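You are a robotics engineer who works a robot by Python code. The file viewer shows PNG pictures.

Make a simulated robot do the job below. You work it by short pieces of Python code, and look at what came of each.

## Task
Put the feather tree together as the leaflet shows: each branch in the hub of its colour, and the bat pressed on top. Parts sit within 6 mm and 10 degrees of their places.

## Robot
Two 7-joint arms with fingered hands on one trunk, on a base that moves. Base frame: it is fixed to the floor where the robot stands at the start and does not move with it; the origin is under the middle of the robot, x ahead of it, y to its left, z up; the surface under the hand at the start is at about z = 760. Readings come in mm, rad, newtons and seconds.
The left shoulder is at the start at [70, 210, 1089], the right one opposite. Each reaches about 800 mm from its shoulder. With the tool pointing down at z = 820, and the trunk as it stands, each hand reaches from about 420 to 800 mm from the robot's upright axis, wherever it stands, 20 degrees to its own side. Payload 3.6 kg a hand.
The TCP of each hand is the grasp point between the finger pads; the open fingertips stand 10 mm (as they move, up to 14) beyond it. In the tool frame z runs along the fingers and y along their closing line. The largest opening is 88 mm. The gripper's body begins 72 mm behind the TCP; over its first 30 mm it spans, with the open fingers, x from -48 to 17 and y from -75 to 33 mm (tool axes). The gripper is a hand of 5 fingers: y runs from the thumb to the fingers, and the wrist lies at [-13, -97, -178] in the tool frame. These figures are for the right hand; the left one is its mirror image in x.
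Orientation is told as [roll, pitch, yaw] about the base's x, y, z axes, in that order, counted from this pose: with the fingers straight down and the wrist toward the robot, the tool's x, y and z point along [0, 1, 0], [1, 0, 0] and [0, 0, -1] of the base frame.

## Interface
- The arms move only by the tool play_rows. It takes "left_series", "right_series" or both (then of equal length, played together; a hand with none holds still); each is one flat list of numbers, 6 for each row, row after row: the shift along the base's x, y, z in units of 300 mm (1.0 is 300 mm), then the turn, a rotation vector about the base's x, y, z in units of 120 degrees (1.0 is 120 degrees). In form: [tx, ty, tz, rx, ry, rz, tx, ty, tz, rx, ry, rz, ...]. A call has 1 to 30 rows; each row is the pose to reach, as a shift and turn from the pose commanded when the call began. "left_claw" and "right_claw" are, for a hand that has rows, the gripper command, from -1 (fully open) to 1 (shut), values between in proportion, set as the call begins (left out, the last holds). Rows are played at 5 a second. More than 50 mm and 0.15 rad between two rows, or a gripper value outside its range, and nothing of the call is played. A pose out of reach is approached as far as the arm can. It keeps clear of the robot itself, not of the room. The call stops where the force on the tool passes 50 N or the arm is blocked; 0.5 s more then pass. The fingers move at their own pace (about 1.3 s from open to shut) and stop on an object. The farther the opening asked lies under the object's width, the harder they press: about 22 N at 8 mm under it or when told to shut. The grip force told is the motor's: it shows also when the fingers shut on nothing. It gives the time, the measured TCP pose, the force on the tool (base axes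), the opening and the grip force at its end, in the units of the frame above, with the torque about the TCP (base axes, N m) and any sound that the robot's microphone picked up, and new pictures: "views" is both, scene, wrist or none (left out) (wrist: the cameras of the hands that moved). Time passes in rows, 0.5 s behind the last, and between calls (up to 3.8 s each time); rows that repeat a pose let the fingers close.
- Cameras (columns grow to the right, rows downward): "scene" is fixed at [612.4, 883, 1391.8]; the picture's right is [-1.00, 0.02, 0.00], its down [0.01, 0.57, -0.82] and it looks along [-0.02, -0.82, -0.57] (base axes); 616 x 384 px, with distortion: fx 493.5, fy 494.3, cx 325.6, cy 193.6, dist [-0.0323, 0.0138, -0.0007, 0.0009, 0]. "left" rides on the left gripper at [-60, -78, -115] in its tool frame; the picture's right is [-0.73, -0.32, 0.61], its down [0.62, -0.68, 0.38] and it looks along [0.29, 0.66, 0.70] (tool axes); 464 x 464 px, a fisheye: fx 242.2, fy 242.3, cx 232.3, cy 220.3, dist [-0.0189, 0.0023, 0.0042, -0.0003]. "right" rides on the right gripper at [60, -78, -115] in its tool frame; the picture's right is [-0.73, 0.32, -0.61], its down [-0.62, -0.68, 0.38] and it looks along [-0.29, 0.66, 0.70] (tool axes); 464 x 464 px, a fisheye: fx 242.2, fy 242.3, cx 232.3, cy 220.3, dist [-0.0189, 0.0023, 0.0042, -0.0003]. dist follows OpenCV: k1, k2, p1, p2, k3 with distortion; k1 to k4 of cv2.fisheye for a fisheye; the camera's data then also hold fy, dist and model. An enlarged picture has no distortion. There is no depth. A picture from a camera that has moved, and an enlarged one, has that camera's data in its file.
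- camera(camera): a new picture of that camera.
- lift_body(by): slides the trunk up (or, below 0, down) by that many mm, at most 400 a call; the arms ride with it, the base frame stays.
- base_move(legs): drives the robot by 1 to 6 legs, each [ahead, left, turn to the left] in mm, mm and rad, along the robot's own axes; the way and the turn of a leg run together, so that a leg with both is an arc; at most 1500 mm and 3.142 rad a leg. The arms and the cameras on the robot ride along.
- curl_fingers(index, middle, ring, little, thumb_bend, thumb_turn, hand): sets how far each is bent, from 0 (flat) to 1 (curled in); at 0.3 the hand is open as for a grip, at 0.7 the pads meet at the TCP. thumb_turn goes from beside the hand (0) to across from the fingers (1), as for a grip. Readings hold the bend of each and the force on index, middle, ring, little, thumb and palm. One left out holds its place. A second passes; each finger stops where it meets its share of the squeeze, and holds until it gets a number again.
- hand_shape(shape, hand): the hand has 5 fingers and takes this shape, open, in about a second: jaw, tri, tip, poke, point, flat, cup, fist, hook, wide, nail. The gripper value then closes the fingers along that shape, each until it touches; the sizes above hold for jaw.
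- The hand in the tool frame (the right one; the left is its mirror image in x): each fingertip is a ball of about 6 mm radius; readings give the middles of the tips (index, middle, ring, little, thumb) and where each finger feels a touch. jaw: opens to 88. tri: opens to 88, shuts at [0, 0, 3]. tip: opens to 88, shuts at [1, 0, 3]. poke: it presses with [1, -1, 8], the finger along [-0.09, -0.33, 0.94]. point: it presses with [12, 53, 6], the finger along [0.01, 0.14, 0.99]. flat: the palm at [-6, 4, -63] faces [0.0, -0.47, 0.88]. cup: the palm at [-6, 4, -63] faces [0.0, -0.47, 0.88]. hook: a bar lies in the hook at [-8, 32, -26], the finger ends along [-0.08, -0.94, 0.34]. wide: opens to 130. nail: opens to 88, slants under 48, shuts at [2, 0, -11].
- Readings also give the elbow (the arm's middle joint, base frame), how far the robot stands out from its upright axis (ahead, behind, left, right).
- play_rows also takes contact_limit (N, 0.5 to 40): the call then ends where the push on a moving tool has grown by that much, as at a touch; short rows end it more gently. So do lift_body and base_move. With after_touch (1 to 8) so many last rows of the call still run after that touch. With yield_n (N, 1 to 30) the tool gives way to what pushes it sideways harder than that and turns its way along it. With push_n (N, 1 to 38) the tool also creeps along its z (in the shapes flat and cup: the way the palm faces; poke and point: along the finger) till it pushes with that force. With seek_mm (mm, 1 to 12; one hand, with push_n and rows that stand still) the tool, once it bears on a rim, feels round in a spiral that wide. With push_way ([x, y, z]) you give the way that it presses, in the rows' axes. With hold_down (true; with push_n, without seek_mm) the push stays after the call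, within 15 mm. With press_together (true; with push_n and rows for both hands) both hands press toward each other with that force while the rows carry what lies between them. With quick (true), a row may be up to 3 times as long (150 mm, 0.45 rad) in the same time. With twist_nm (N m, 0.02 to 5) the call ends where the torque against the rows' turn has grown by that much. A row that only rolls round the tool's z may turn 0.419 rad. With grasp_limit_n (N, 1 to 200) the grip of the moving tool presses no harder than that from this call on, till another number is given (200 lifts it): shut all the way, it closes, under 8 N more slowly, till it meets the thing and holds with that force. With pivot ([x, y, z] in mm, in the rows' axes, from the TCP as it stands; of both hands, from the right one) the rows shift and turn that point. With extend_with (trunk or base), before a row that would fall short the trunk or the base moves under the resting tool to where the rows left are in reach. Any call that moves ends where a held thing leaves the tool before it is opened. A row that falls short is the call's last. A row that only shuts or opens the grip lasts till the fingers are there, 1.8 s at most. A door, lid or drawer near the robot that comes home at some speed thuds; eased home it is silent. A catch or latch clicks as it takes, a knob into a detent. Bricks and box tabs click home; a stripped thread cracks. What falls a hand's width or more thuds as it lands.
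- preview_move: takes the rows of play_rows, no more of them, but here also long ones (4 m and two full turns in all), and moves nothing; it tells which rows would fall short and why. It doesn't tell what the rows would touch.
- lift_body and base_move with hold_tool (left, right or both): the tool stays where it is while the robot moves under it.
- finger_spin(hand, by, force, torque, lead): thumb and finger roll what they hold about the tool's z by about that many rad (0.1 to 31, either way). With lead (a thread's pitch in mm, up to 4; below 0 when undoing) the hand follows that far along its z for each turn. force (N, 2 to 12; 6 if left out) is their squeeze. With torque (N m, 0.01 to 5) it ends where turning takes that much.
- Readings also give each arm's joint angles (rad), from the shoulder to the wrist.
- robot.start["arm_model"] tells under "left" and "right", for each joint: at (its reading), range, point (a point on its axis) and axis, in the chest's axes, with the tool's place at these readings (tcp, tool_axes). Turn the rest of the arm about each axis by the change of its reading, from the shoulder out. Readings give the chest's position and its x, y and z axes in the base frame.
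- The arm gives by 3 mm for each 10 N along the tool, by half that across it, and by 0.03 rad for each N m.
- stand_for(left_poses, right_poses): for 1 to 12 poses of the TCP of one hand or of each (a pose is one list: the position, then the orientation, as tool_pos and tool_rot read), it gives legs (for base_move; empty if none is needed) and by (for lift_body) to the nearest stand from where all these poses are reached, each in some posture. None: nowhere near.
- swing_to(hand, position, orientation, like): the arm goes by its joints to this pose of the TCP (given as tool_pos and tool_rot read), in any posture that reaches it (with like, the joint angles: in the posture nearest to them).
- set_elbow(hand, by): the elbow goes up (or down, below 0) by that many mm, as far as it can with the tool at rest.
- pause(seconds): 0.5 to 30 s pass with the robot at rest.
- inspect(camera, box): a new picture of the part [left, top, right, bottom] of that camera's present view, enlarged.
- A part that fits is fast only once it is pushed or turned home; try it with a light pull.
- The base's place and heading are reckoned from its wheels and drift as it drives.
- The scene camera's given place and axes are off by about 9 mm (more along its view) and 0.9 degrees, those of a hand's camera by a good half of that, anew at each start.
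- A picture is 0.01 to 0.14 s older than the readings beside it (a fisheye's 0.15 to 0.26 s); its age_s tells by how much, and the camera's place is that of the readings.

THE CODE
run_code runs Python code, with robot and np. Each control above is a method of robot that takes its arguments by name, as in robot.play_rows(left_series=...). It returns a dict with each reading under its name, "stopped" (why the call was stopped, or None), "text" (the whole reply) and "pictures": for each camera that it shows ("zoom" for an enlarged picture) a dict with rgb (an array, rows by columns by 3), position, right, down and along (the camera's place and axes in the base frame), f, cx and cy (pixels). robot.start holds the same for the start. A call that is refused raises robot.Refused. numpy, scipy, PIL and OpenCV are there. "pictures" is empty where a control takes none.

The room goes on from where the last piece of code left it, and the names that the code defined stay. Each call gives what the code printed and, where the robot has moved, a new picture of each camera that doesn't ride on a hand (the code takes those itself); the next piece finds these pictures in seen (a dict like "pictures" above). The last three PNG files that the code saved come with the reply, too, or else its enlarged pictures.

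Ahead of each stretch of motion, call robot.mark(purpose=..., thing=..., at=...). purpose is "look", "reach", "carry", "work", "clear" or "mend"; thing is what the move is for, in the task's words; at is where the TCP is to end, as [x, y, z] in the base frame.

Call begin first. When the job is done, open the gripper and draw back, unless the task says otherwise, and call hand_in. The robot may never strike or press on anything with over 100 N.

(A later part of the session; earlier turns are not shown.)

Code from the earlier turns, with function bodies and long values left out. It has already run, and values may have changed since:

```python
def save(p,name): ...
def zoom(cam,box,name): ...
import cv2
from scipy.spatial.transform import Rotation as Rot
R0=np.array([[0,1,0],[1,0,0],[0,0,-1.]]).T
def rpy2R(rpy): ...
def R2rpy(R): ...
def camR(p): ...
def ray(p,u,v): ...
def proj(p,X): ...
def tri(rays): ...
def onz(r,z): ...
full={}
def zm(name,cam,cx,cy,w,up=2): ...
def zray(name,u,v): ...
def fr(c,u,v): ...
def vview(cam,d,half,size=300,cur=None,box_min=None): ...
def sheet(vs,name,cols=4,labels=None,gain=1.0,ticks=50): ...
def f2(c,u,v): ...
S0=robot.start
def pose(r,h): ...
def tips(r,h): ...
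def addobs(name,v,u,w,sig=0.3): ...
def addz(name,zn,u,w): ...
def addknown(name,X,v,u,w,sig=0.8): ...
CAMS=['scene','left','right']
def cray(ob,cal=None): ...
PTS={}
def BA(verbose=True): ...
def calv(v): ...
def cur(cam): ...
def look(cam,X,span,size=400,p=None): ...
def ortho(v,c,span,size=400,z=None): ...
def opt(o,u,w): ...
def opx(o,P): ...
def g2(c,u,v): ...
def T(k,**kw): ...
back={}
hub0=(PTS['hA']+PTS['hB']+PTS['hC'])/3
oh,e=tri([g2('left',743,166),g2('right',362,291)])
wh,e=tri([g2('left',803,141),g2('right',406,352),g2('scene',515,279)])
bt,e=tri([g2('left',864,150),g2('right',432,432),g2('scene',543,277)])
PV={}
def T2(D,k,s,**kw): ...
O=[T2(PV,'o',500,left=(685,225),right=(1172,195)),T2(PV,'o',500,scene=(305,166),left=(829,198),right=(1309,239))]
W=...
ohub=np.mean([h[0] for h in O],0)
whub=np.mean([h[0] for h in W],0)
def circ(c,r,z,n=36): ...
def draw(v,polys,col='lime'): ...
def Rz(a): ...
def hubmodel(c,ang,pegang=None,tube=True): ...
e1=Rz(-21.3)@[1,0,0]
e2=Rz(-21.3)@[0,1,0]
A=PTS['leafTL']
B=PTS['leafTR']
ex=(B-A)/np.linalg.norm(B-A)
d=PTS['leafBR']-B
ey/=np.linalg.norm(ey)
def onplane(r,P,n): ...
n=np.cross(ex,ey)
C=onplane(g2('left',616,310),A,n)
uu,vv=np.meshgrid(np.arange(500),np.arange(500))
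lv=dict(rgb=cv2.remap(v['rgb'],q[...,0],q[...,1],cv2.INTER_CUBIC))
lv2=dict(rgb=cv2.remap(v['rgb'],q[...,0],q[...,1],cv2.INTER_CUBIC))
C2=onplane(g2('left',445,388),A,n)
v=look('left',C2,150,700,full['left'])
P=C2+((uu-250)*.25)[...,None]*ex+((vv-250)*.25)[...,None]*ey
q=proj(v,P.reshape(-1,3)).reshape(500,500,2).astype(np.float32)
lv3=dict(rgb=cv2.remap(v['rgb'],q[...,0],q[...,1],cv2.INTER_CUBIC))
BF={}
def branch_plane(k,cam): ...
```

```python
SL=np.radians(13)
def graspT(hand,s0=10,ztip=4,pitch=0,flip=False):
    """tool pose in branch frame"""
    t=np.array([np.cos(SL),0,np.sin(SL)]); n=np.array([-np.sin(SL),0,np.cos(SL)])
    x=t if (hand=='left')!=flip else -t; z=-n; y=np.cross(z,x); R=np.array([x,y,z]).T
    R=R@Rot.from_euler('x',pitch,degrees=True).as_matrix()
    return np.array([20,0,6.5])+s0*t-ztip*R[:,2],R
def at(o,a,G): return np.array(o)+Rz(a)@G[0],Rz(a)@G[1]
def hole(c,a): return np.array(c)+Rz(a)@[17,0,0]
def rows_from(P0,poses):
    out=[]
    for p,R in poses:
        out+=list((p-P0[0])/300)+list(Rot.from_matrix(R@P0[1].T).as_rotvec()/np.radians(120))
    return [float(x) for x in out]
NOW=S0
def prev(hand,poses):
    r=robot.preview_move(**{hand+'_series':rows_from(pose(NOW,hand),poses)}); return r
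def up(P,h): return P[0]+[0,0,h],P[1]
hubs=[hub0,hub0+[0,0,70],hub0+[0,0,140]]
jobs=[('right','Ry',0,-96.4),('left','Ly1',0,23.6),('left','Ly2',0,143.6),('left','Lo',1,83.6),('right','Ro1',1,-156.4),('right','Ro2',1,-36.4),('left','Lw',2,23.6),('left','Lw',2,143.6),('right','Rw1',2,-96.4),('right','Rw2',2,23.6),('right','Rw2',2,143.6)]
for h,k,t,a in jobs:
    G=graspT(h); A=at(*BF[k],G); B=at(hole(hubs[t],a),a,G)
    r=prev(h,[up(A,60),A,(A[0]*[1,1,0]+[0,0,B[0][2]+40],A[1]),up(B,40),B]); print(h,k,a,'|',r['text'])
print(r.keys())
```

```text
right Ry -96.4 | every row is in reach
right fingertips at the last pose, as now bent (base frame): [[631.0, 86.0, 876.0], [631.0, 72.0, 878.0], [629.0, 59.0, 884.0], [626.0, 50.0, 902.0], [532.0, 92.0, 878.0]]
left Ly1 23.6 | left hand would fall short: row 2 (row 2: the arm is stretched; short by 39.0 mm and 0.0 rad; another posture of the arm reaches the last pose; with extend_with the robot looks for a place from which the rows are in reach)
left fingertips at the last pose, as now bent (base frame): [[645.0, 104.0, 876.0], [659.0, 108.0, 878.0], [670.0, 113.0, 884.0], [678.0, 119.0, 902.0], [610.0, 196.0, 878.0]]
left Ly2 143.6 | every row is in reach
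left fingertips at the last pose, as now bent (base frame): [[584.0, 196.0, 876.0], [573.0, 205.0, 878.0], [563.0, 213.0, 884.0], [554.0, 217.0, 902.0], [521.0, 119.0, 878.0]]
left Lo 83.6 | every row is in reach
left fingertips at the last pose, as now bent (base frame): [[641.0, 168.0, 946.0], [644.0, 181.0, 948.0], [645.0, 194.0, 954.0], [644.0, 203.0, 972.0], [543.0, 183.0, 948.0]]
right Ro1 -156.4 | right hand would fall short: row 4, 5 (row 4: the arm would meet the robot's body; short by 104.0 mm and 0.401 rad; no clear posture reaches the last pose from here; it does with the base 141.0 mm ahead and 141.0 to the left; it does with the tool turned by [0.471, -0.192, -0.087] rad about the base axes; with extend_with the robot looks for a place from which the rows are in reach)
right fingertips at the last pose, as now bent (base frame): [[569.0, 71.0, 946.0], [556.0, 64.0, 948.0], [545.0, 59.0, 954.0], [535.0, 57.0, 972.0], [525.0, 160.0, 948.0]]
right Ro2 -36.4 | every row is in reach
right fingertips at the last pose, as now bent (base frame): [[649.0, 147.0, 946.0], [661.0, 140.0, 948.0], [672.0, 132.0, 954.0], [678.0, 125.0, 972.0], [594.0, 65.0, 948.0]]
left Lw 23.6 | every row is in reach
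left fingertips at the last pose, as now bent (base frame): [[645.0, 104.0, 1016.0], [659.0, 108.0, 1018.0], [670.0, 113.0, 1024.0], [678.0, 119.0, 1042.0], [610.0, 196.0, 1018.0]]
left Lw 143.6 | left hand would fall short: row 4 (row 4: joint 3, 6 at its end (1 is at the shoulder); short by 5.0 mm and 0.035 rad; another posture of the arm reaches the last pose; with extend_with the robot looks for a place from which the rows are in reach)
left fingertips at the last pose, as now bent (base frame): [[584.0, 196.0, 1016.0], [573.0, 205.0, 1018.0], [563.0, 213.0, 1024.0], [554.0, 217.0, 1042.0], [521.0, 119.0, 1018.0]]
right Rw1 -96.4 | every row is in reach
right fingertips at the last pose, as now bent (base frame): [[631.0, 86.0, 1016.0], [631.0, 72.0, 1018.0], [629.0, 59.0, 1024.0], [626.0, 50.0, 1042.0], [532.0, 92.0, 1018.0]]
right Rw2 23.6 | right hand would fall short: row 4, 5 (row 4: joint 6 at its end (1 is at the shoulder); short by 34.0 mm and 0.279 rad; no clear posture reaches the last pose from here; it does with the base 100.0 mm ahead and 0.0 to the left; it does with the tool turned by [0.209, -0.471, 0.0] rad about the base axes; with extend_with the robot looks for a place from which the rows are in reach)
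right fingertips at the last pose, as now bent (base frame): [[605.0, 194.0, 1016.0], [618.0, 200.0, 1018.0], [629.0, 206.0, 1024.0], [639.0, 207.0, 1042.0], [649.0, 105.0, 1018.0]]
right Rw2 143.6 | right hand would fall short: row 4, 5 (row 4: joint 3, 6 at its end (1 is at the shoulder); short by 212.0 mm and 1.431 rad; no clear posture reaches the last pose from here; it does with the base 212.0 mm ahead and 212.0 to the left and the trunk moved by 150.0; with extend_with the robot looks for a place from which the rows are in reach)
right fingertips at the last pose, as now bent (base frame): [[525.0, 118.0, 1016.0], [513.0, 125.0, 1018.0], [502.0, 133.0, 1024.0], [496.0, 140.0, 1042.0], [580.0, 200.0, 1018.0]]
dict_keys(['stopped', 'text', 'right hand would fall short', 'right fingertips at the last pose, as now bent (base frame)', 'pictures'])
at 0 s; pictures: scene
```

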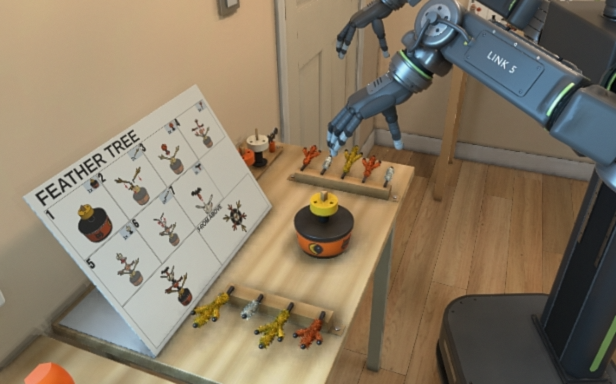

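```python
import time
t0=time.time()
def short(r,h):
    s=r.get(h+' hand would fall short'); return s
def test(h,k,t,a,pitch=0,flip=False,dz=0):
    G=graspT(h,pitch=pitch,flip=flip); A=at(*BF[k],G); B=at(hole(hubs[t],a),a,G)
    L=[up(A,60),A,(A[0]*[1,1,0]+[0,0,B[0][2]+30],A[1]),up(B,30),B]
    r=prev(h,[up(P,-dz) for P in L]); tx=r['text'].split('\n')[0]
    return 'ok' if tx.startswith('every') else tx.split('fall short: ')[1][:95]
for job in [('left','Ly1',0,23.6),('right','Ro1',1,-156.4),('right','Rw2',2,23.6),('right','Rw2',2,143.6)]:
    for dz in(-100,0,120):
        for p in(-20,0,20,35):
            print(job,dz,p,test(*job,pitch=p,dz=dz))
print(time.time()-t0)
```

```text
('left', 'Ly1', 0, 23.6) -100 -20 ok
('left', 'Ly1', 0, 23.6) -100 0 row 3 (row 3: the arm is stretched; short by 25.0 mm and 0.0 rad; another posture of the arm re
('left', 'Ly1', 0, 23.6) -100 20 row 1, 2, 3, 4 (row 1: the arm is stretched; short by 51.0 mm and 0.105 rad; another posture of
('left', 'Ly1', 0, 23.6) -100 35 row 1, 2, 3, 4 (row 1: joint 6 at its end (1 is at the shoulder); short by 82.0 mm and 0.227 ra
('left', 'Ly1', 0, 23.6) 0 -20 ok
('left', 'Ly1', 0, 23.6) 0 0 row 2 (row 2: the arm is stretched; short by 39.0 mm and 0.0 rad; another posture of the arm re
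('left', 'Ly1', 0, 23.6) 0 20 row 1, 2, 3, 4 (row 1: the arm is stretched; short by 55.0 mm and 0.087 rad; another posture of
('left', 'Ly1', 0, 23.6) 0 35 row 1, 2, 3, 4 (row 1: the arm is stretched; short by 90.0 mm and 0.209 rad; another posture of
('left', 'Ly1', 0, 23.6) 120 -20 row 2, 3 (row 2: the arm is stretched; short by 50.0 mm and 0.0 rad; another posture of the arm
('left', 'Ly1', 0, 23.6) 120 0 row 1, 2, 3 (row 1: the arm is stretched; short by 27.0 mm and 0.035 rad; another posture of th
('left', 'Ly1', 0, 23.6) 120 20 row 1, 2, 3, 4 (row 1: the arm is stretched; short by 78.0 mm and 0.105 rad; another posture of
('left', 'Ly1', 0, 23.6) 120 35 row 1, 2, 3, 4 (row 1: the arm is stretched; short by 117.0 mm and 0.209 rad; another posture o
('right', 'Ro1', 1, -156.4) -100 -20 row 4, 5 (row 4: the arm would meet the robot's body; short by 126.0 mm and 0.506 rad; no clear
('right', 'Ro1', 1, -156.4) -100 0 row 4, 5 (row 4: the arm would meet the robot's body; short by 118.0 mm and 0.471 rad; no clear
('right', 'Ro1', 1, -156.4) -100 20 row 4, 5 (row 4: joint 3, 6 at its end (1 is at the shoulder); short by 142.0 mm and 0.559 rad;
('right', 'Ro1', 1, -156.4) -100 35 row 3, 4, 5 (row 3: joint 3, 6 at its end (1 is at the shoulder); short by 24.0 mm and 0.0 rad;
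('right', 'Ro1', 1, -156.4) 0 -20 row 4, 5 (row 4: the arm would meet the robot's body; short by 133.0 mm and 0.524 rad; no clear
('right', 'Ro1', 1, -156.4) 0 0 row 4, 5 (row 4: the arm would meet the robot's body; short by 103.0 mm and 0.401 rad; no clear
('right', 'Ro1', 1, -156.4) 0 20 row 4, 5 (row 4: joint 3, 6 at its end (1 is at the shoulder); short by 84.0 mm and 0.332 rad; 
('right', 'Ro1', 1, -156.4) 0 35 row 4, 5 (row 4: joint 3, 6 at its end (1 is at the shoulder); short by 100.0 mm and 0.401 rad;
('right', 'Ro1', 1, -156.4) 120 -20 row 1, 2, 3, 4, 5 (row 1: joint 3, 6 at its end (1 is at the shoulder); short by 12.0 mm and 0.
('right', 'Ro1', 1, -156.4) 120 0 row 4, 5 (row 4: the arm would meet the robot's body; short by 81.0 mm and 0.314 rad; no clear 
('right', 'Ro1', 1, -156.4) 120 20 row 4, 5 (row 4: the arm would meet the robot's body; short by 49.0 mm and 0.209 rad; no clear 
('right', 'Ro1', 1, -156.4) 120 35 row 4, 5 (row 4: joint 3, 6 at its end (1 is at the shoulder); short by 32.0 mm and 0.122 rad; 
('right', 'Rw2', 2, 23.6) -100 -20 row 4, 5 (row 4: joint 6 at its end (1 is at the shoulder); short by 42.0 mm and 0.367 rad; no 
('right', 'Rw2', 2, 23.6) -100 0 row 4, 5 (row 4: joint 6 at its end (1 is at the shoulder); short by 58.0 mm and 0.489 rad; no 
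('right', 'Rw2', 2, 23.6) -100 20 row 3, 4, 5 (row 3: joint 3, 6 at its end (1 is at the shoulder); short by 62.0 mm and 0.0 rad;
('right', 'Rw2', 2, 23.6) -100 35 row 3, 4, 5 (row 3: joint 3, 6 at its end (1 is at the shoulder); short by 186.0 mm and 0.0 rad
('right', 'Rw2', 2, 23.6) 0 -20 row 4, 5 (row 4: joint 6 at its end (1 is at the shoulder); short by 27.0 mm and 0.227 rad; no 
('right', 'Rw2', 2, 23.6) 0 0 row 4, 5 (row 4: joint 6 at its end (1 is at the shoulder); short by 32.0 mm and 0.262 rad; no 
('right', 'Rw2', 2, 23.6) 0 20 row 4, 5 (row 4: joint 2, 6 at its end (1 is at the shoulder); short by 55.0 mm and 0.471 rad; 
('right', 'Rw2', 2, 23.6) 0 35 row 3, 4, 5 (row 3: joint 3, 6 at its end (1 is at the shoulder); short by 87.0 mm and 0.0 rad;
('right', 'Rw2', 2, 23.6) 120 -20 row 4, 5 (row 4: the arm is stretched; short by 23.0 mm and 0.192 rad; no clear posture reaches
('right', 'Rw2', 2, 23.6) 120 0 row 4, 5 (row 4: the arm is stretched; short by 20.0 mm and 0.157 rad; no clear posture reaches
('right', 'Rw2', 2, 23.6) 120 20 row 4, 5 (row 4: joint 2 at its end (1 is at the shoulder); short by 30.0 mm and 0.244 rad; no 
('right', 'Rw2', 2, 23.6) 120 35 row 4, 5 (row 4: joint 2, 6 at its end (1 is at the shoulder); short by 67.0 mm and 0.576 rad; 
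('right', 'Rw2', 2, 143.6) -100 -20 row 4, 5 (row 4: joint 3, 6 at its end (1 is at the shoulder); short by 218.0 mm and 1.484 rad;
('right', 'Rw2', 2, 143.6) -100 0 row 4, 5 (row 4: joint 3, 6 at its end (1 is at the shoulder); short by 239.0 mm and 1.606 rad;
('right', 'Rw2', 2, 143.6) -100 20 row 3, 4, 5 (row 3: joint 3, 6 at its end (1 is at the shoulder); short by 62.0 mm and 0.0 rad;
('right', 'Rw2', 2, 143.6) -100 35 row 3, 4, 5 (row 3: joint 3, 6 at its end (1 is at the shoulder); short by 186.0 mm and 0.0 rad
('right', 'Rw2', 2, 143.6) 0 -20 row 4, 5 (row 4: the arm would meet the robot's body; short by 211.0 mm and 1.414 rad; no clear
('right', 'Rw2', 2, 143.6) 0 0 row 4, 5 (row 4: joint 3, 6 at its end (1 is at the shoulder); short by 210.0 mm and 1.414 rad;
('right', 'Rw2', 2, 143.6) 0 20 row 4, 5 (row 4: joint 3, 6 at its end (1 is at the shoulder); short by 244.0 mm and 1.658 rad;
('right', 'Rw2', 2, 143.6) 0 35 row 3, 4, 5 (row 3: joint 3, 6 at its end (1 is at the shoulder); short by 87.0 mm and 0.0 rad;
('right', 'Rw2', 2, 143.6) 120 -20 row 4, 5 (row 4: the arm would meet the robot's body; short by 200.0 mm and 1.344 rad; no clear
('right', 'Rw2', 2, 143.6) 120 0 row 4, 5 (row 4: joint 3, 6 at its end (1 is at the shoulder); short by 183.0 mm and 1.239 rad;
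('right', 'Rw2', 2, 143.6) 120 20 row 4, 5 (row 4: joint 3, 6 at its end (1 is at the shoulder); short by 176.0 mm and 1.187 rad;
('right', 'Rw2', 2, 143.6) 120 35 row 4, 5 (row 4: joint 3, 6 at its end (1 is at the shoulder); short by 140.0 mm and 0.96 rad; 
37.448763608932495
at 0 s; pictures: scene
```

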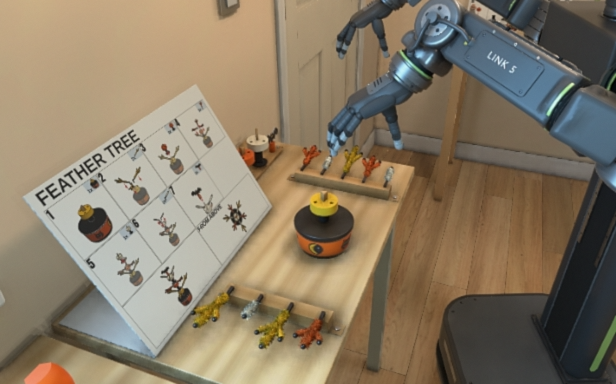

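```python
def pl(P): return [float(x) for x in list(P[0])+list(R2rpy(P[1]))]
def jobposes(h,k,t,a,pitch=0,flip=False):
    G=graspT(h,pitch=pitch,flip=flip); return at(*BF[k],G),at(hole(hubs[t],a),a,G)
def Ryaw(a): return Rz(a)@R0
J=[('right','Ry',0,-96.4),('left','Ly1',0,23.6),('left','Ly2',0,143.6),('left','Lo',1,83.6),('right','Ro1',1,-156.4),('right','Ro2',1,-36.4),('left','Lw',2,143.6),('right','Rw1',2,-96.4),('right','Rw2',2,23.6)]
Lp=[pl(P) for j in J if j[0]=='left' for P in jobposes(*j)]
Rp=[pl(P) for j in J if j[0]=='right' for P in jobposes(*j)]+[pl((ohub-[0,0,5],Ryaw(0))),pl((np.array([713.7,-231.4,792]),Ryaw(-21)))]
r=robot.stand_for(left_poses=Lp,right_poses=Rp); print(r['text'])
print('base front-left', onz(g2('scene',905,600),300), onz(g2('scene',885,680),300))
print('table front', e1@onz(g2('scene',828,333),760), e2@onz(g2('scene',828,333),760), e1@onz(g2('scene',653,765),760))
print('leg', onz(g2('scene',748,738),0))
z=zoom('right',[0,300,120,440],'a.png'); z=zoom('left',[380,290,464,440],'b.png'); z=zoom('scene',[340,170,616,384],'c.png')
```

```text
legs: [[225.0, 150.0, 0.0]]
by: 200.0
base front-left [ 194.98 -148.37  300.  ] [257.81   0.1  300.  ]
table front 392.25490921165857 -20.448721649118582 388.1343443721953
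leg [ 415.52 -130.46    0.  ]
at 0 s; pictures: scene, a.png, b.png, c.png
```

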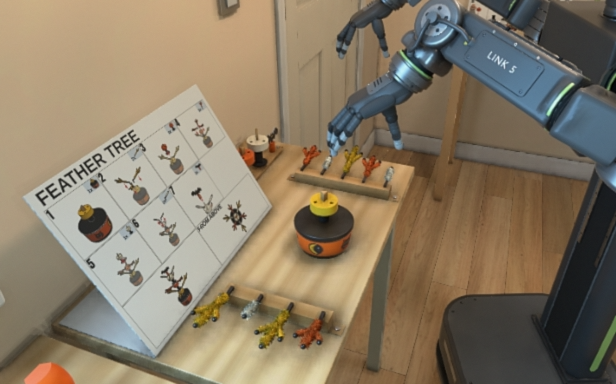

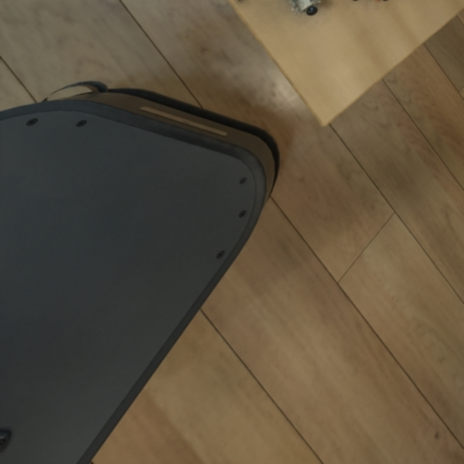

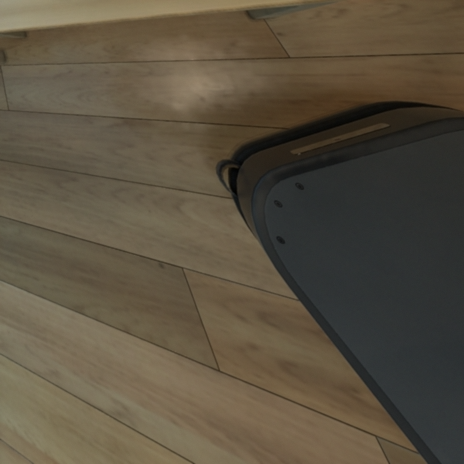

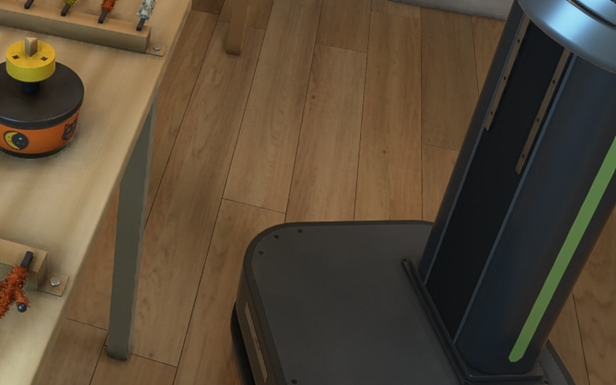

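```python
AM=S0['arm_model']
def rotm(a,t):
    K=np.array([[0,-a[2],a[1]],[a[2],0,-a[0]],[-a[1],a[0],0]]); return np.eye(3)+np.sin(t)*K+(1-np.cos(t))*K@K
AMc={h:dict(at=np.array(AM[h]['at']),pt=np.array(AM[h]['point']),ax=np.array([np.array(a)/np.linalg.norm(a) for a in AM[h]['axis']]),tcp=np.array(AM[h]['tcp']),R=np.array(AM[h]['tool_axes']).T,rg=np.array(AM[h]['range'])) for h in AM}
def fk(h,q,jac=False):
    m=AMc[h]; R=np.eye(3); t=np.zeros(3); P=[];A=[]
    for i in range(7):
        P.append(R@m['pt'][i]+t); A.append(R@m['ax'][i])
        Q=rotm(m['ax'][i],q[i]-m['at'][i]); t=t+R@(m['pt'][i]-Q@m['pt'][i]); R=R@Q
    p=R@m['tcp']+t; Rt=R@m['R']
    if jac: 
        P=np.array(P);A=np.array(A); return p,Rt,np.vstack([np.cross(A,p-P).T,A.T]),P
    return p,Rt
def logR(R):
    w=np.array([R[2,1]-R[1,2],R[0,2]-R[2,0],R[1,0]-R[0,1]])/2; s=np.linalg.norm(w); c=(np.trace(R)-1)/2
    return w if s<1e-9 else w/s*np.arctan2(s,c)
def ik(h,p,R,q0,mg=0.08,it=80):
    m=AMc[h]; lo=m['rg'][:,0]+mg; hi=m['rg'][:,1]-mg; lo[3]=0.45; q=np.clip(np.array(q0,float),lo,hi); Wt=np.array([1,1,1,300,300,300.])
    for _ in range(it):
        a,B,Jm,P=fk(h,q,True); e=np.concatenate([p-a,logR(R@B.T)])*Wt
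        if np.linalg.norm(e)<0.5: break
        Jm=Jm*Wt[:,None]; free=np.ones(7)
        for _ in range(3):
            Jf=Jm*free; dq=Jf.T@np.linalg.solve(Jf@Jf.T+400*np.eye(6),e)
            bad=((q<=lo+1e-6)&(dq<0))|((q>=hi-1e-6)&(dq>0))
            if not bad.any(): break
            free[bad]=0
        dq*=min(1,0.3/np.abs(dq).max()); q=np.clip(q+dq,lo,hi)
    return q,np.linalg.norm(e),P
def tochest(P,st):
    x,y,th,dz=st; Q=Rz(-th); return Q@(P[0]-[x,y,0])-[3.2,-0.6,1088.6+dz],Q@P[1]
def reach(h,P,st):
    p,R=tochest(P,st); q,e,Pj=ik(h,p,R,AMc[h]['at']); return e,q,Pj[3]
extra=[('right','oh',(ohub-[0,0,9],Ryaw(0)),(hubs[1]-[0,0,9],Ryaw(-15))),('right','wh',(whub-[0,0,9],Ryaw(0)),(hubs[2]-[0,0,9],Ryaw(-15))),('right','bat',(np.array([713.7,-231.4,792]),Ryaw(-21.3)),(hubs[2]+[0,0,25],Ryaw(-36.3)))]
ALL=[(j[0],j[1])+jobposes(*j) for j in J]+extra
def score(st,v=False):
    tot=0
    for h,k,A,B in ALL:
        ea,qa,ela=reach(h,A,st); eb,qb,elb=reach(h,up(B,15),st); tot+=max(ea-1,0)+max(eb-1,0)
        if v: print(h,k,round(ea),qa,ela.round(),'|',round(eb),qb,elb.round())
    return tot
t0=time.time(); res=[]
for x in(60,130,200):
  for y in(0,80,160):
    for th in(-20,0,20):
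      for dz in(60,160): res.append((round(score((x,y,th,dz))),x,y,th,dz))
res.sort(); print(res[:25],time.time()-t0)
```

```text
code22:29: RuntimeWarning: divide by zero encountered in scalar divide
  dq*=min(1,0.3/np.abs(dq).max()); q=np.clip(q+dq,lo,hi)
[(25, 60, 160, 0, 160), (53, 60, 80, 0, 160), (54, 60, 80, 0, 60), (57, 60, 160, 0, 60), (69, 130, 160, -20, 60), (71, 130, 160, -20, 160), (71, 130, 160, 0, 160), (87, 130, 0, 0, 60), (107, 130, 80, 0, 60), (113, 60, 0, 0, 60), (117, 130, 160, 0, 60), (121, 60, 0, 0, 160), (122, 130, 80, 0, 160), (139, 200, 160, -20, 60), (146, 200, 160, -20, 160), (150, 200, 0, 0, 60), (161, 130, 0, 0, 160), (162, 200, 160, 0, 160), (192, 60, 0, 20, 60), (195, 200, 80, 0, 60), (202, 130, 0, 20, 160), (203, 60, 0, 20, 160), (203, 60, 160, -20, 60), (207, 200, 80, -20, 60), (212, 130, 80, -20, 60)] 24.79591989517212
at 0 s; pictures: none, as the robot has not moved
```

```python
def emul(P,st):
    x,y,th,dz=st; Q=Rz(-th); return Q@(P[0]-[x,y,0])-[0,0,dz],Q@P[1]
def test2(h,A,B,st):
    L=[up(A,60),A,up(A,60),up(B,25),B]
    r=prev(h,[emul(P,st) for P in L]); tx=r['text'].split('\n')[0]
    return 'ok' if tx.startswith('every') else tx.split('fall short: ')[1][:100]
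for st in [(60,160,0,160),(130,160,0,160),(225,150,0,200),(130,200,-10,130)]:
    print(st)
    for h,k,A,B in ALL:
        t=test2(h,A,B,st)
        if t!='ok': print('   ',h,k,t)
print('flips here')
for j in [('left','Ro1',1,-156.4),('left','Ro2',1,-156.4),('left','Rw1',2,143.6),('left','Rw2',2,143.6),('right','Lw',2,143.6),('right','Lw',2,23.6)]:
    for dz in(0,120): print(j,dz,test2(j[0],*jobposes(*j,flip=True),(0,0,0,dz)))
```

```text
(60, 160, 0, 160)
(130, 160, 0, 160)
    right Ro1 row 1, 2, 3, 4 (row 1: joint 3, 6 at its end (1 is at the shoulder); short by 46.0 mm and 0.052 rad;
    right Rw1 row 1, 2, 3, 4 (row 1: joint 4, 6 at its end (1 is at the shoulder); short by 171.0 mm and 0.175 rad
(225, 150, 0, 200)
    right Ry row 1, 2, 3, 4 (row 1: joint 3, 4, 6 at its end (1 is at the shoulder); short by 120.0 mm and 0.14 r
    right Ro1 row 1, 2, 3, 4 (row 1: joint 4 at its end (1 is at the shoulder); short by 272.0 mm and 0.262 rad; a
    right Rw1 row 1, 2, 3, 4 (row 1: joint 4 at its end (1 is at the shoulder); short by 319.0 mm and 0.297 rad; a
(130, 200, -10, 130)
    right Rw1 row 1, 2, 3 (row 1: joint 3, 6 at its end (1 is at the shoulder); short by 43.0 mm and 0.035 rad; an
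flips here
('left', 'Ro1', 1, -156.4) 0 ok
('left', 'Ro1', 1, -156.4) 120 ok
('left', 'Ro2', 1, -156.4) 0 ok
('left', 'Ro2', 1, -156.4) 120 ok
('left', 'Rw1', 2, 143.6) 0 row 4, 5 (row 4: joint 5, 6 at its end (1 is at the shoulder); short by 69.0 mm and 0.419 rad; no cl
('left', 'Rw1', 2, 143.6) 120 row 4, 5 (row 4: joint 5, 6 at its end (1 is at the shoulder); short by 43.0 mm and 0.244 rad; no cl
('left', 'Rw2', 2, 143.6) 0 row 4, 5 (row 4: joint 5, 6 at its end (1 is at the shoulder); short by 90.0 mm and 0.506 rad; no cl
('left', 'Rw2', 2, 143.6) 120 row 4, 5 (row 4: joint 5, 6 at its end (1 is at the shoulder); short by 59.0 mm and 0.332 rad; no cl
('right', 'Lw', 2, 143.6) 0 row 1, 2, 3, 4 (row 1: joint 2 at its end (1 is at the shoulder); short by 181.0 mm and 0.122 rad; a
('right', 'Lw', 2, 143.6) 120 row 1, 2, 3, 4 (row 1: joint 2 at its end (1 is at the shoulder); short by 202.0 mm and 0.14 rad; an
('right', 'Lw', 2, 23.6) 0 row 1, 2, 3, 4, 5 (row 1: joint 2 at its end (1 is at the shoulder); short by 181.0 mm and 0.122 rad
('right', 'Lw', 2, 23.6) 120 row 1, 2, 3, 4, 5 (row 1: joint 2 at its end (1 is at the shoulder); short by 202.0 mm and 0.14 rad;
at 0 s; pictures: scene
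```

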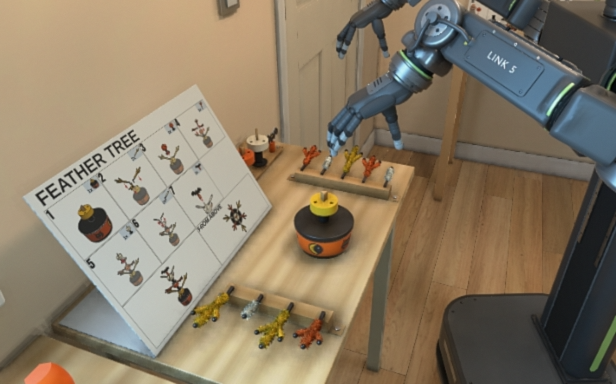

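```python
for st in [(60,160,0,0),(60,160,0,80),(60,160,0,200),(40,160,0,150),(85,160,0,150),(70,130,0,150),(70,190,0,150),(70,160,0,130)]:
    print(st)
    for h,k,A,B in ALL:
        t=test2(h,A,B,st)
        if t!='ok': print('   ',h,k,t)
score((60,160,0,160),True)
```

```text
(60, 160, 0, 0)
    left Lw row 4, 5 (row 4: the arm would meet the robot's body; short by 22.0 mm and 0.105 rad; the last pose 
    right Rw1 row 1 (row 1: joint 4, 6 at its end (1 is at the shoulder); short by 12.0 mm and 0.017 rad; another 
(60, 160, 0, 80)
    left Lw row 4 (row 4: the arm would meet the robot's body; short by 4.0 mm and 0.017 rad; another posture of
    right Rw1 row 2, 3 (row 2: joint 3, 6 at its end (1 is at the shoulder); short by 60.0 mm and 0.017 rad; anoth
(60, 160, 0, 200)
    left Ly1 row 2 (row 2: the arm is stretched; short by 30.0 mm and 0.0 rad; another posture of the arm reaches
    right oh row 2 (row 2: the arm is stretched; short by 21.0 mm and 0.0 rad; another posture of the arm reaches
(40, 160, 0, 150)
    left Ly1 row 2 (row 2: the arm is stretched; short by 22.0 mm and 0.0 rad; another posture of the arm reaches
    right oh row 2 (row 2: the arm is stretched; short by 22.0 mm and 0.0 rad; another posture of the arm reaches
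(85, 160, 0, 150)
    right Rw1 row 1, 2, 3 (row 1: joint 3, 6 at its end (1 is at the shoulder); short by 55.0 mm and 0.07 rad; ano
(70, 130, 0, 150)
    right Rw1 row 1, 2, 3 (row 1: joint 3, 6 at its end (1 is at the shoulder); short by 19.0 mm and 0.017 rad; an
(70, 190, 0, 150)
    left Lw row 4, 5 (row 4: the arm would meet the robot's body; short by 7.0 mm and 0.035 rad; the last pose i
    right Rw1 row 1, 3 (row 1: joint 3, 6 at its end (1 is at the shoulder); short by 12.0 mm and 0.017 rad; anoth
(70, 160, 0, 130)
    right Rw1 row 1, 2, 3 (row 1: joint 3, 6 at its end (1 is at the shoulder); short by 25.0 mm and 0.035 rad; an
right Ry 0 [ 1.27  0.74 -2.12  1.78  0.45 -1.26  1.88] [ 296. -398.  -86.] | 0 [ 1.54  0.29 -2.13  1.7   0.78 -1.3   1.76] [ 367. -275.  -24.]
left Ly1 1 [ 1.14  0.13 -1.81  0.45  1.22 -0.43  0.23] [ 344.  221. -134.] | 0 [ 1.4   0.36 -1.92  1.41  1.16 -0.5   0.09] [358. 292. -58.]
left Ly2 0 [ 1.17  0.6  -1.86  1.33  0.52 -0.64  0.98] [ 311.  362. -112.] | 2 [ 1.71 -0.31 -2.49  1.23  1.75 -1.33  2.29] [354.  99.  18.]
left Lo 0 [ 1.14  0.76 -1.87  1.57  0.37 -0.71  1.09] [ 284.  401. -108.] | 0 [ 1.6   0.27 -1.96  1.72  0.84 -1.31  1.5 ] [370. 266.  -1.]
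right Ro1 0 [ 1.43  0.61 -2.42  1.93  0.48 -1.3   2.18] [ 323. -372.  -58.] | 10 [ 1.95 -0.19 -2.49  1.46  1.94 -1.33  2.39] [ 352. -135.   91.]
right Ro2 0 [ 1.28  0.66 -2.06  1.39  0.6  -1.02  1.64] [ 311. -377.  -87.] | 0 [ 1.59  0.56 -1.95  1.7   1.03 -0.65  0.45] [ 342. -350.   -5.]
left Lw 0 [ 1.19  0.42 -1.87  1.02  0.74 -0.54  0.79] [ 334.  310. -116.] | 1 [ 2.15 -0.32 -2.47  1.41  2.07 -1.33  2.14] [318.  96. 137.]
right Rw1 16 [ 1.44  0.57 -2.49  2.02  0.47 -1.33  2.29] [ 329. -362.  -57.] | 0 [ 1.92  0.33 -2.11  1.87  1.11 -1.33  1.68] [ 352. -287.   89.]
right Rw2 0 [ 1.28  0.71 -2.09  1.6   0.51 -1.14  1.77] [ 302. -391.  -84.] | 0 [ 1.48  0.39 -1.56  1.21  2.07 -1.12 -1.39] [ 360. -302.  -24.]
right oh 0 [ 1.2   0.3  -1.83  0.46  1.54 -0.47  0.31] [ 346. -276. -114.] | 0 [ 1.6   0.29 -2.03  1.74  0.86 -1.3   1.96] [ 369. -272.   -3.]
right wh 0 [ 1.25  0.53 -1.93  0.7   1.56 -0.39  0.34] [ 328. -343.  -97.] | 0 [ 1.79  0.3  -2.02  1.81  1.03 -1.31  1.92] [ 363. -276.   54.]
right bat 0 [ 1.18  0.57 -1.99  0.67  1.2  -0.42  0.99] [ 315. -355. -112.] | 0 [ 2.02  0.1  -2.19  1.7   1.41 -1.33  2.2 ] [ 351. -218.  120.]
at 0 s; pictures: scene
```

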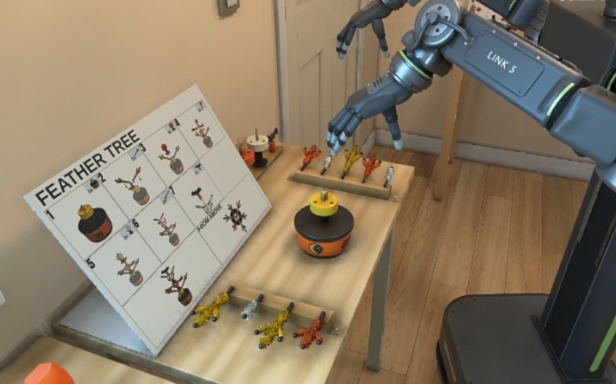

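```python
def brief(r,h=None):
    print('t',r.get('clock'),'stopped',r['stopped'],{k:r[k] for k in r if 'sound' in k or 'short' in k})
    for hh in ([h] if h else ['left','right']):
        if hh+'_tool_pos' in r: print(hh,r[hh+'_tool_pos'],r[hh+'_tool_rot'],'F',r[hh+'_force'],'M',r[hh+'_ft_torque'],'w',r[hh+'_grip_width'],'g',r[hh+'_grasp_force'],'ff',r.get(hh+'_finger forces'))
robot.mark(purpose='reach',thing='yellow branch',at=[588,385,1030])
r=robot.base_move(legs=[[62,160,0]]); print(r['text'])
r=robot.hand_shape(shape='tri',hand='left'); print(r['text']); NOW=r
for c in ['left','right']: save(cur(c),c+'.png')
```

```text
clock: 1.9
left_tool_pos: [589.2, 388.2, 1030.1]
left_tool_rot: [-0.001, 0.002, -0.002]
left_force: [0.2, 0.7, 0.2]
left_ft_torque: [0.0, 0.01, 0.01]
left_grip_width: 87.5
left_grasp_force: 0.1
left_shape: jaw
left_bend: [0.3, 0.3, 0.3, 0.3, 0.3, 0.97]
left_finger forces: [0.0, 0.1, 0.0, 0.0, 0.0, 0.1]
left_fingertips: [[-5.4, 48.7, 1.4], [8.6, 50.0, 3.3], [23.1, 50.2, 0.1], [35.6, 48.6, -16.1], [0.0, -50.4, 0.7]]
left_joint angles: [1.848, 1.026, -1.51, 1.977, 1.293, -1.414, 0.967]
left_elbow: [308.1, 616.0, 1139.7]
right_tool_pos: [556.1, -18.2, 1036.1]
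right_tool_rot: [-0.003, 0.003, -0.002]
right_force: [-0.2, 0.4, -0.8]
right_ft_torque: [0.0, -0.04, 0.0]
right_grip_width: 87.5
right_grasp_force: 0.1
right_shape: jaw
right_bend: [0.3, 0.3, 0.3, 0.3, 0.3, 0.97]
right_finger forces: [0.0, 0.0, 0.1, 0.1, 0.0, 0.0]
right_fingertips: [[4.6, 49.3, 1.9], [-9.4, 50.0, 2.6], [-22.8, 50.4, 0.4], [-36.1, 48.0, -16.7], [-0.3, -50.0, 1.5]]
right_joint angles: [2.019, 0.958, -1.662, 2.1, 1.344, -1.414, 1.164]
right_elbow: [310.7, -285.8, 1175.2]
trunk travel left (down, up): [-625.0, 315.0]
robot x, y, heading: [60.9, 163.6, -0.0]
stands out: [591.0, 267.0, 525.0, 507.0]
chest position: [65.9, 163.2, 1088.6]
chest axes: [[1.0, -0.0017, -0.003], [0.0017, 1.0, -0.0012], [0.003, 0.0012, 1.0]]
clock: 2.8
left_tool_pos: [589.4, 386.2, 1031.1]
left_tool_rot: [0.001, 0.0, -0.002]
left_force: [0.0, 0.1, -0.2]
left_ft_torque: [0.05, -0.01, 0.02]
left_grip_width: 86.1
left_grasp_force: 0.1
left_shape: tri
left_bend: [0.31, 0.3, 0.92, 0.92, 0.3, 0.97]
left_finger forces: [0.0, 0.0, 0.0, 0.0, 0.0, 0.1]
left_fingertips: [[-7.6, 49.7, 2.1], [6.7, 50.1, 2.3], [21.2, -5.7, -42.4], [30.6, -7.7, -46.4], [0.0, -50.4, 0.7]]
left_joint angles: [1.848, 1.026, -1.51, 1.977, 1.293, -1.414, 0.967]
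left_elbow: [308.1, 616.0, 1139.7]
right_tool_pos: [555.6, -19.7, 1036.4]
right_tool_rot: [-0.001, 0.002, -0.004]
right_force: [0.6, 0.3, 0.1]
right_ft_torque: [-0.02, -0.03, -0.02]
right_grip_width: 87.5
right_grasp_force: 0.0
right_shape: jaw
right_bend: [0.3, 0.3, 0.3, 0.3, 0.3, 0.97]
right_finger forces: [0.0, 0.1, 0.0, 0.0, 0.1, 0.1]
right_fingertips: [[4.6, 49.3, 1.9], [-9.4, 50.0, 2.6], [-22.8, 50.4, 0.4], [-36.1, 48.0, -16.7], [-0.3, -50.0, 1.5]]
right_joint angles: [2.019, 0.96, -1.662, 2.1, 1.344, -1.414, 1.164]
right_elbow: [310.7, -285.8, 1175.2]
trunk travel left (down, up): [-625.0, 315.0]
robot x, y, heading: [60.9, 163.5, -0.0]
stands out: [590.0, 267.0, 524.0, 509.0]
chest position: [65.1, 161.1, 1089.4]
chest axes: [[1.0, -0.0019, -0.0026], [0.0019, 1.0, -0.0001], [0.0026, 0.0001, 1.0]]
at 3 s; pictures: scene, left.png, right.png
```

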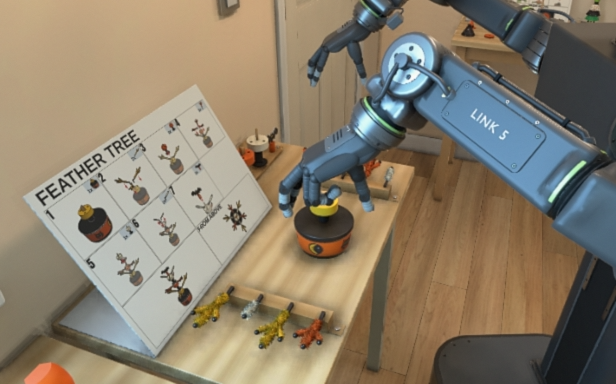

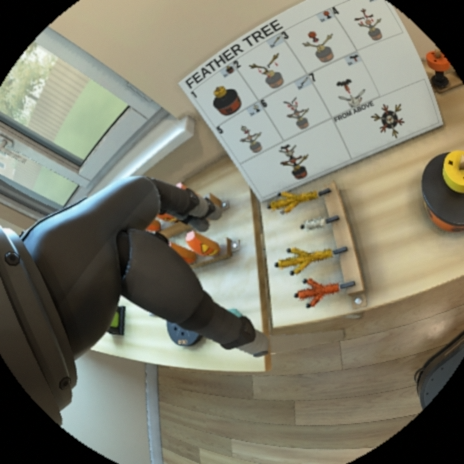

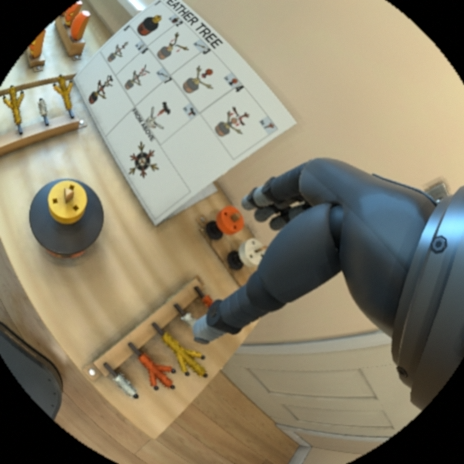

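```python
P2={c:cur(c) for c in CAMS}
TV2={}
for c,names in dict(left=['Lscr1','Lw','Ly1','leafBR','leafTL','hB','hA'],right=['Rscr1','Rw1','Ry','leafBR','leafTR','hA','hB','hC','Lw','Tscr1']).items():
    vs=[]
    for k in names:
        try: v=look(c,PTS[k],30,240,P2[c]); v['marks']=[(proj(v,PTS[k])[0],'red')]
        except Exception as e: v=dict(rgb=np.zeros((240,240,3),np.uint8))
        TV2[k,c]=v; vs.append(v)
    sheet(vs,'t_'+c+'.png',cols=5,labels=names,ticks=40,gain=1.3)
```

```text
at 3 s; pictures: t_left.png, t_right.png
```

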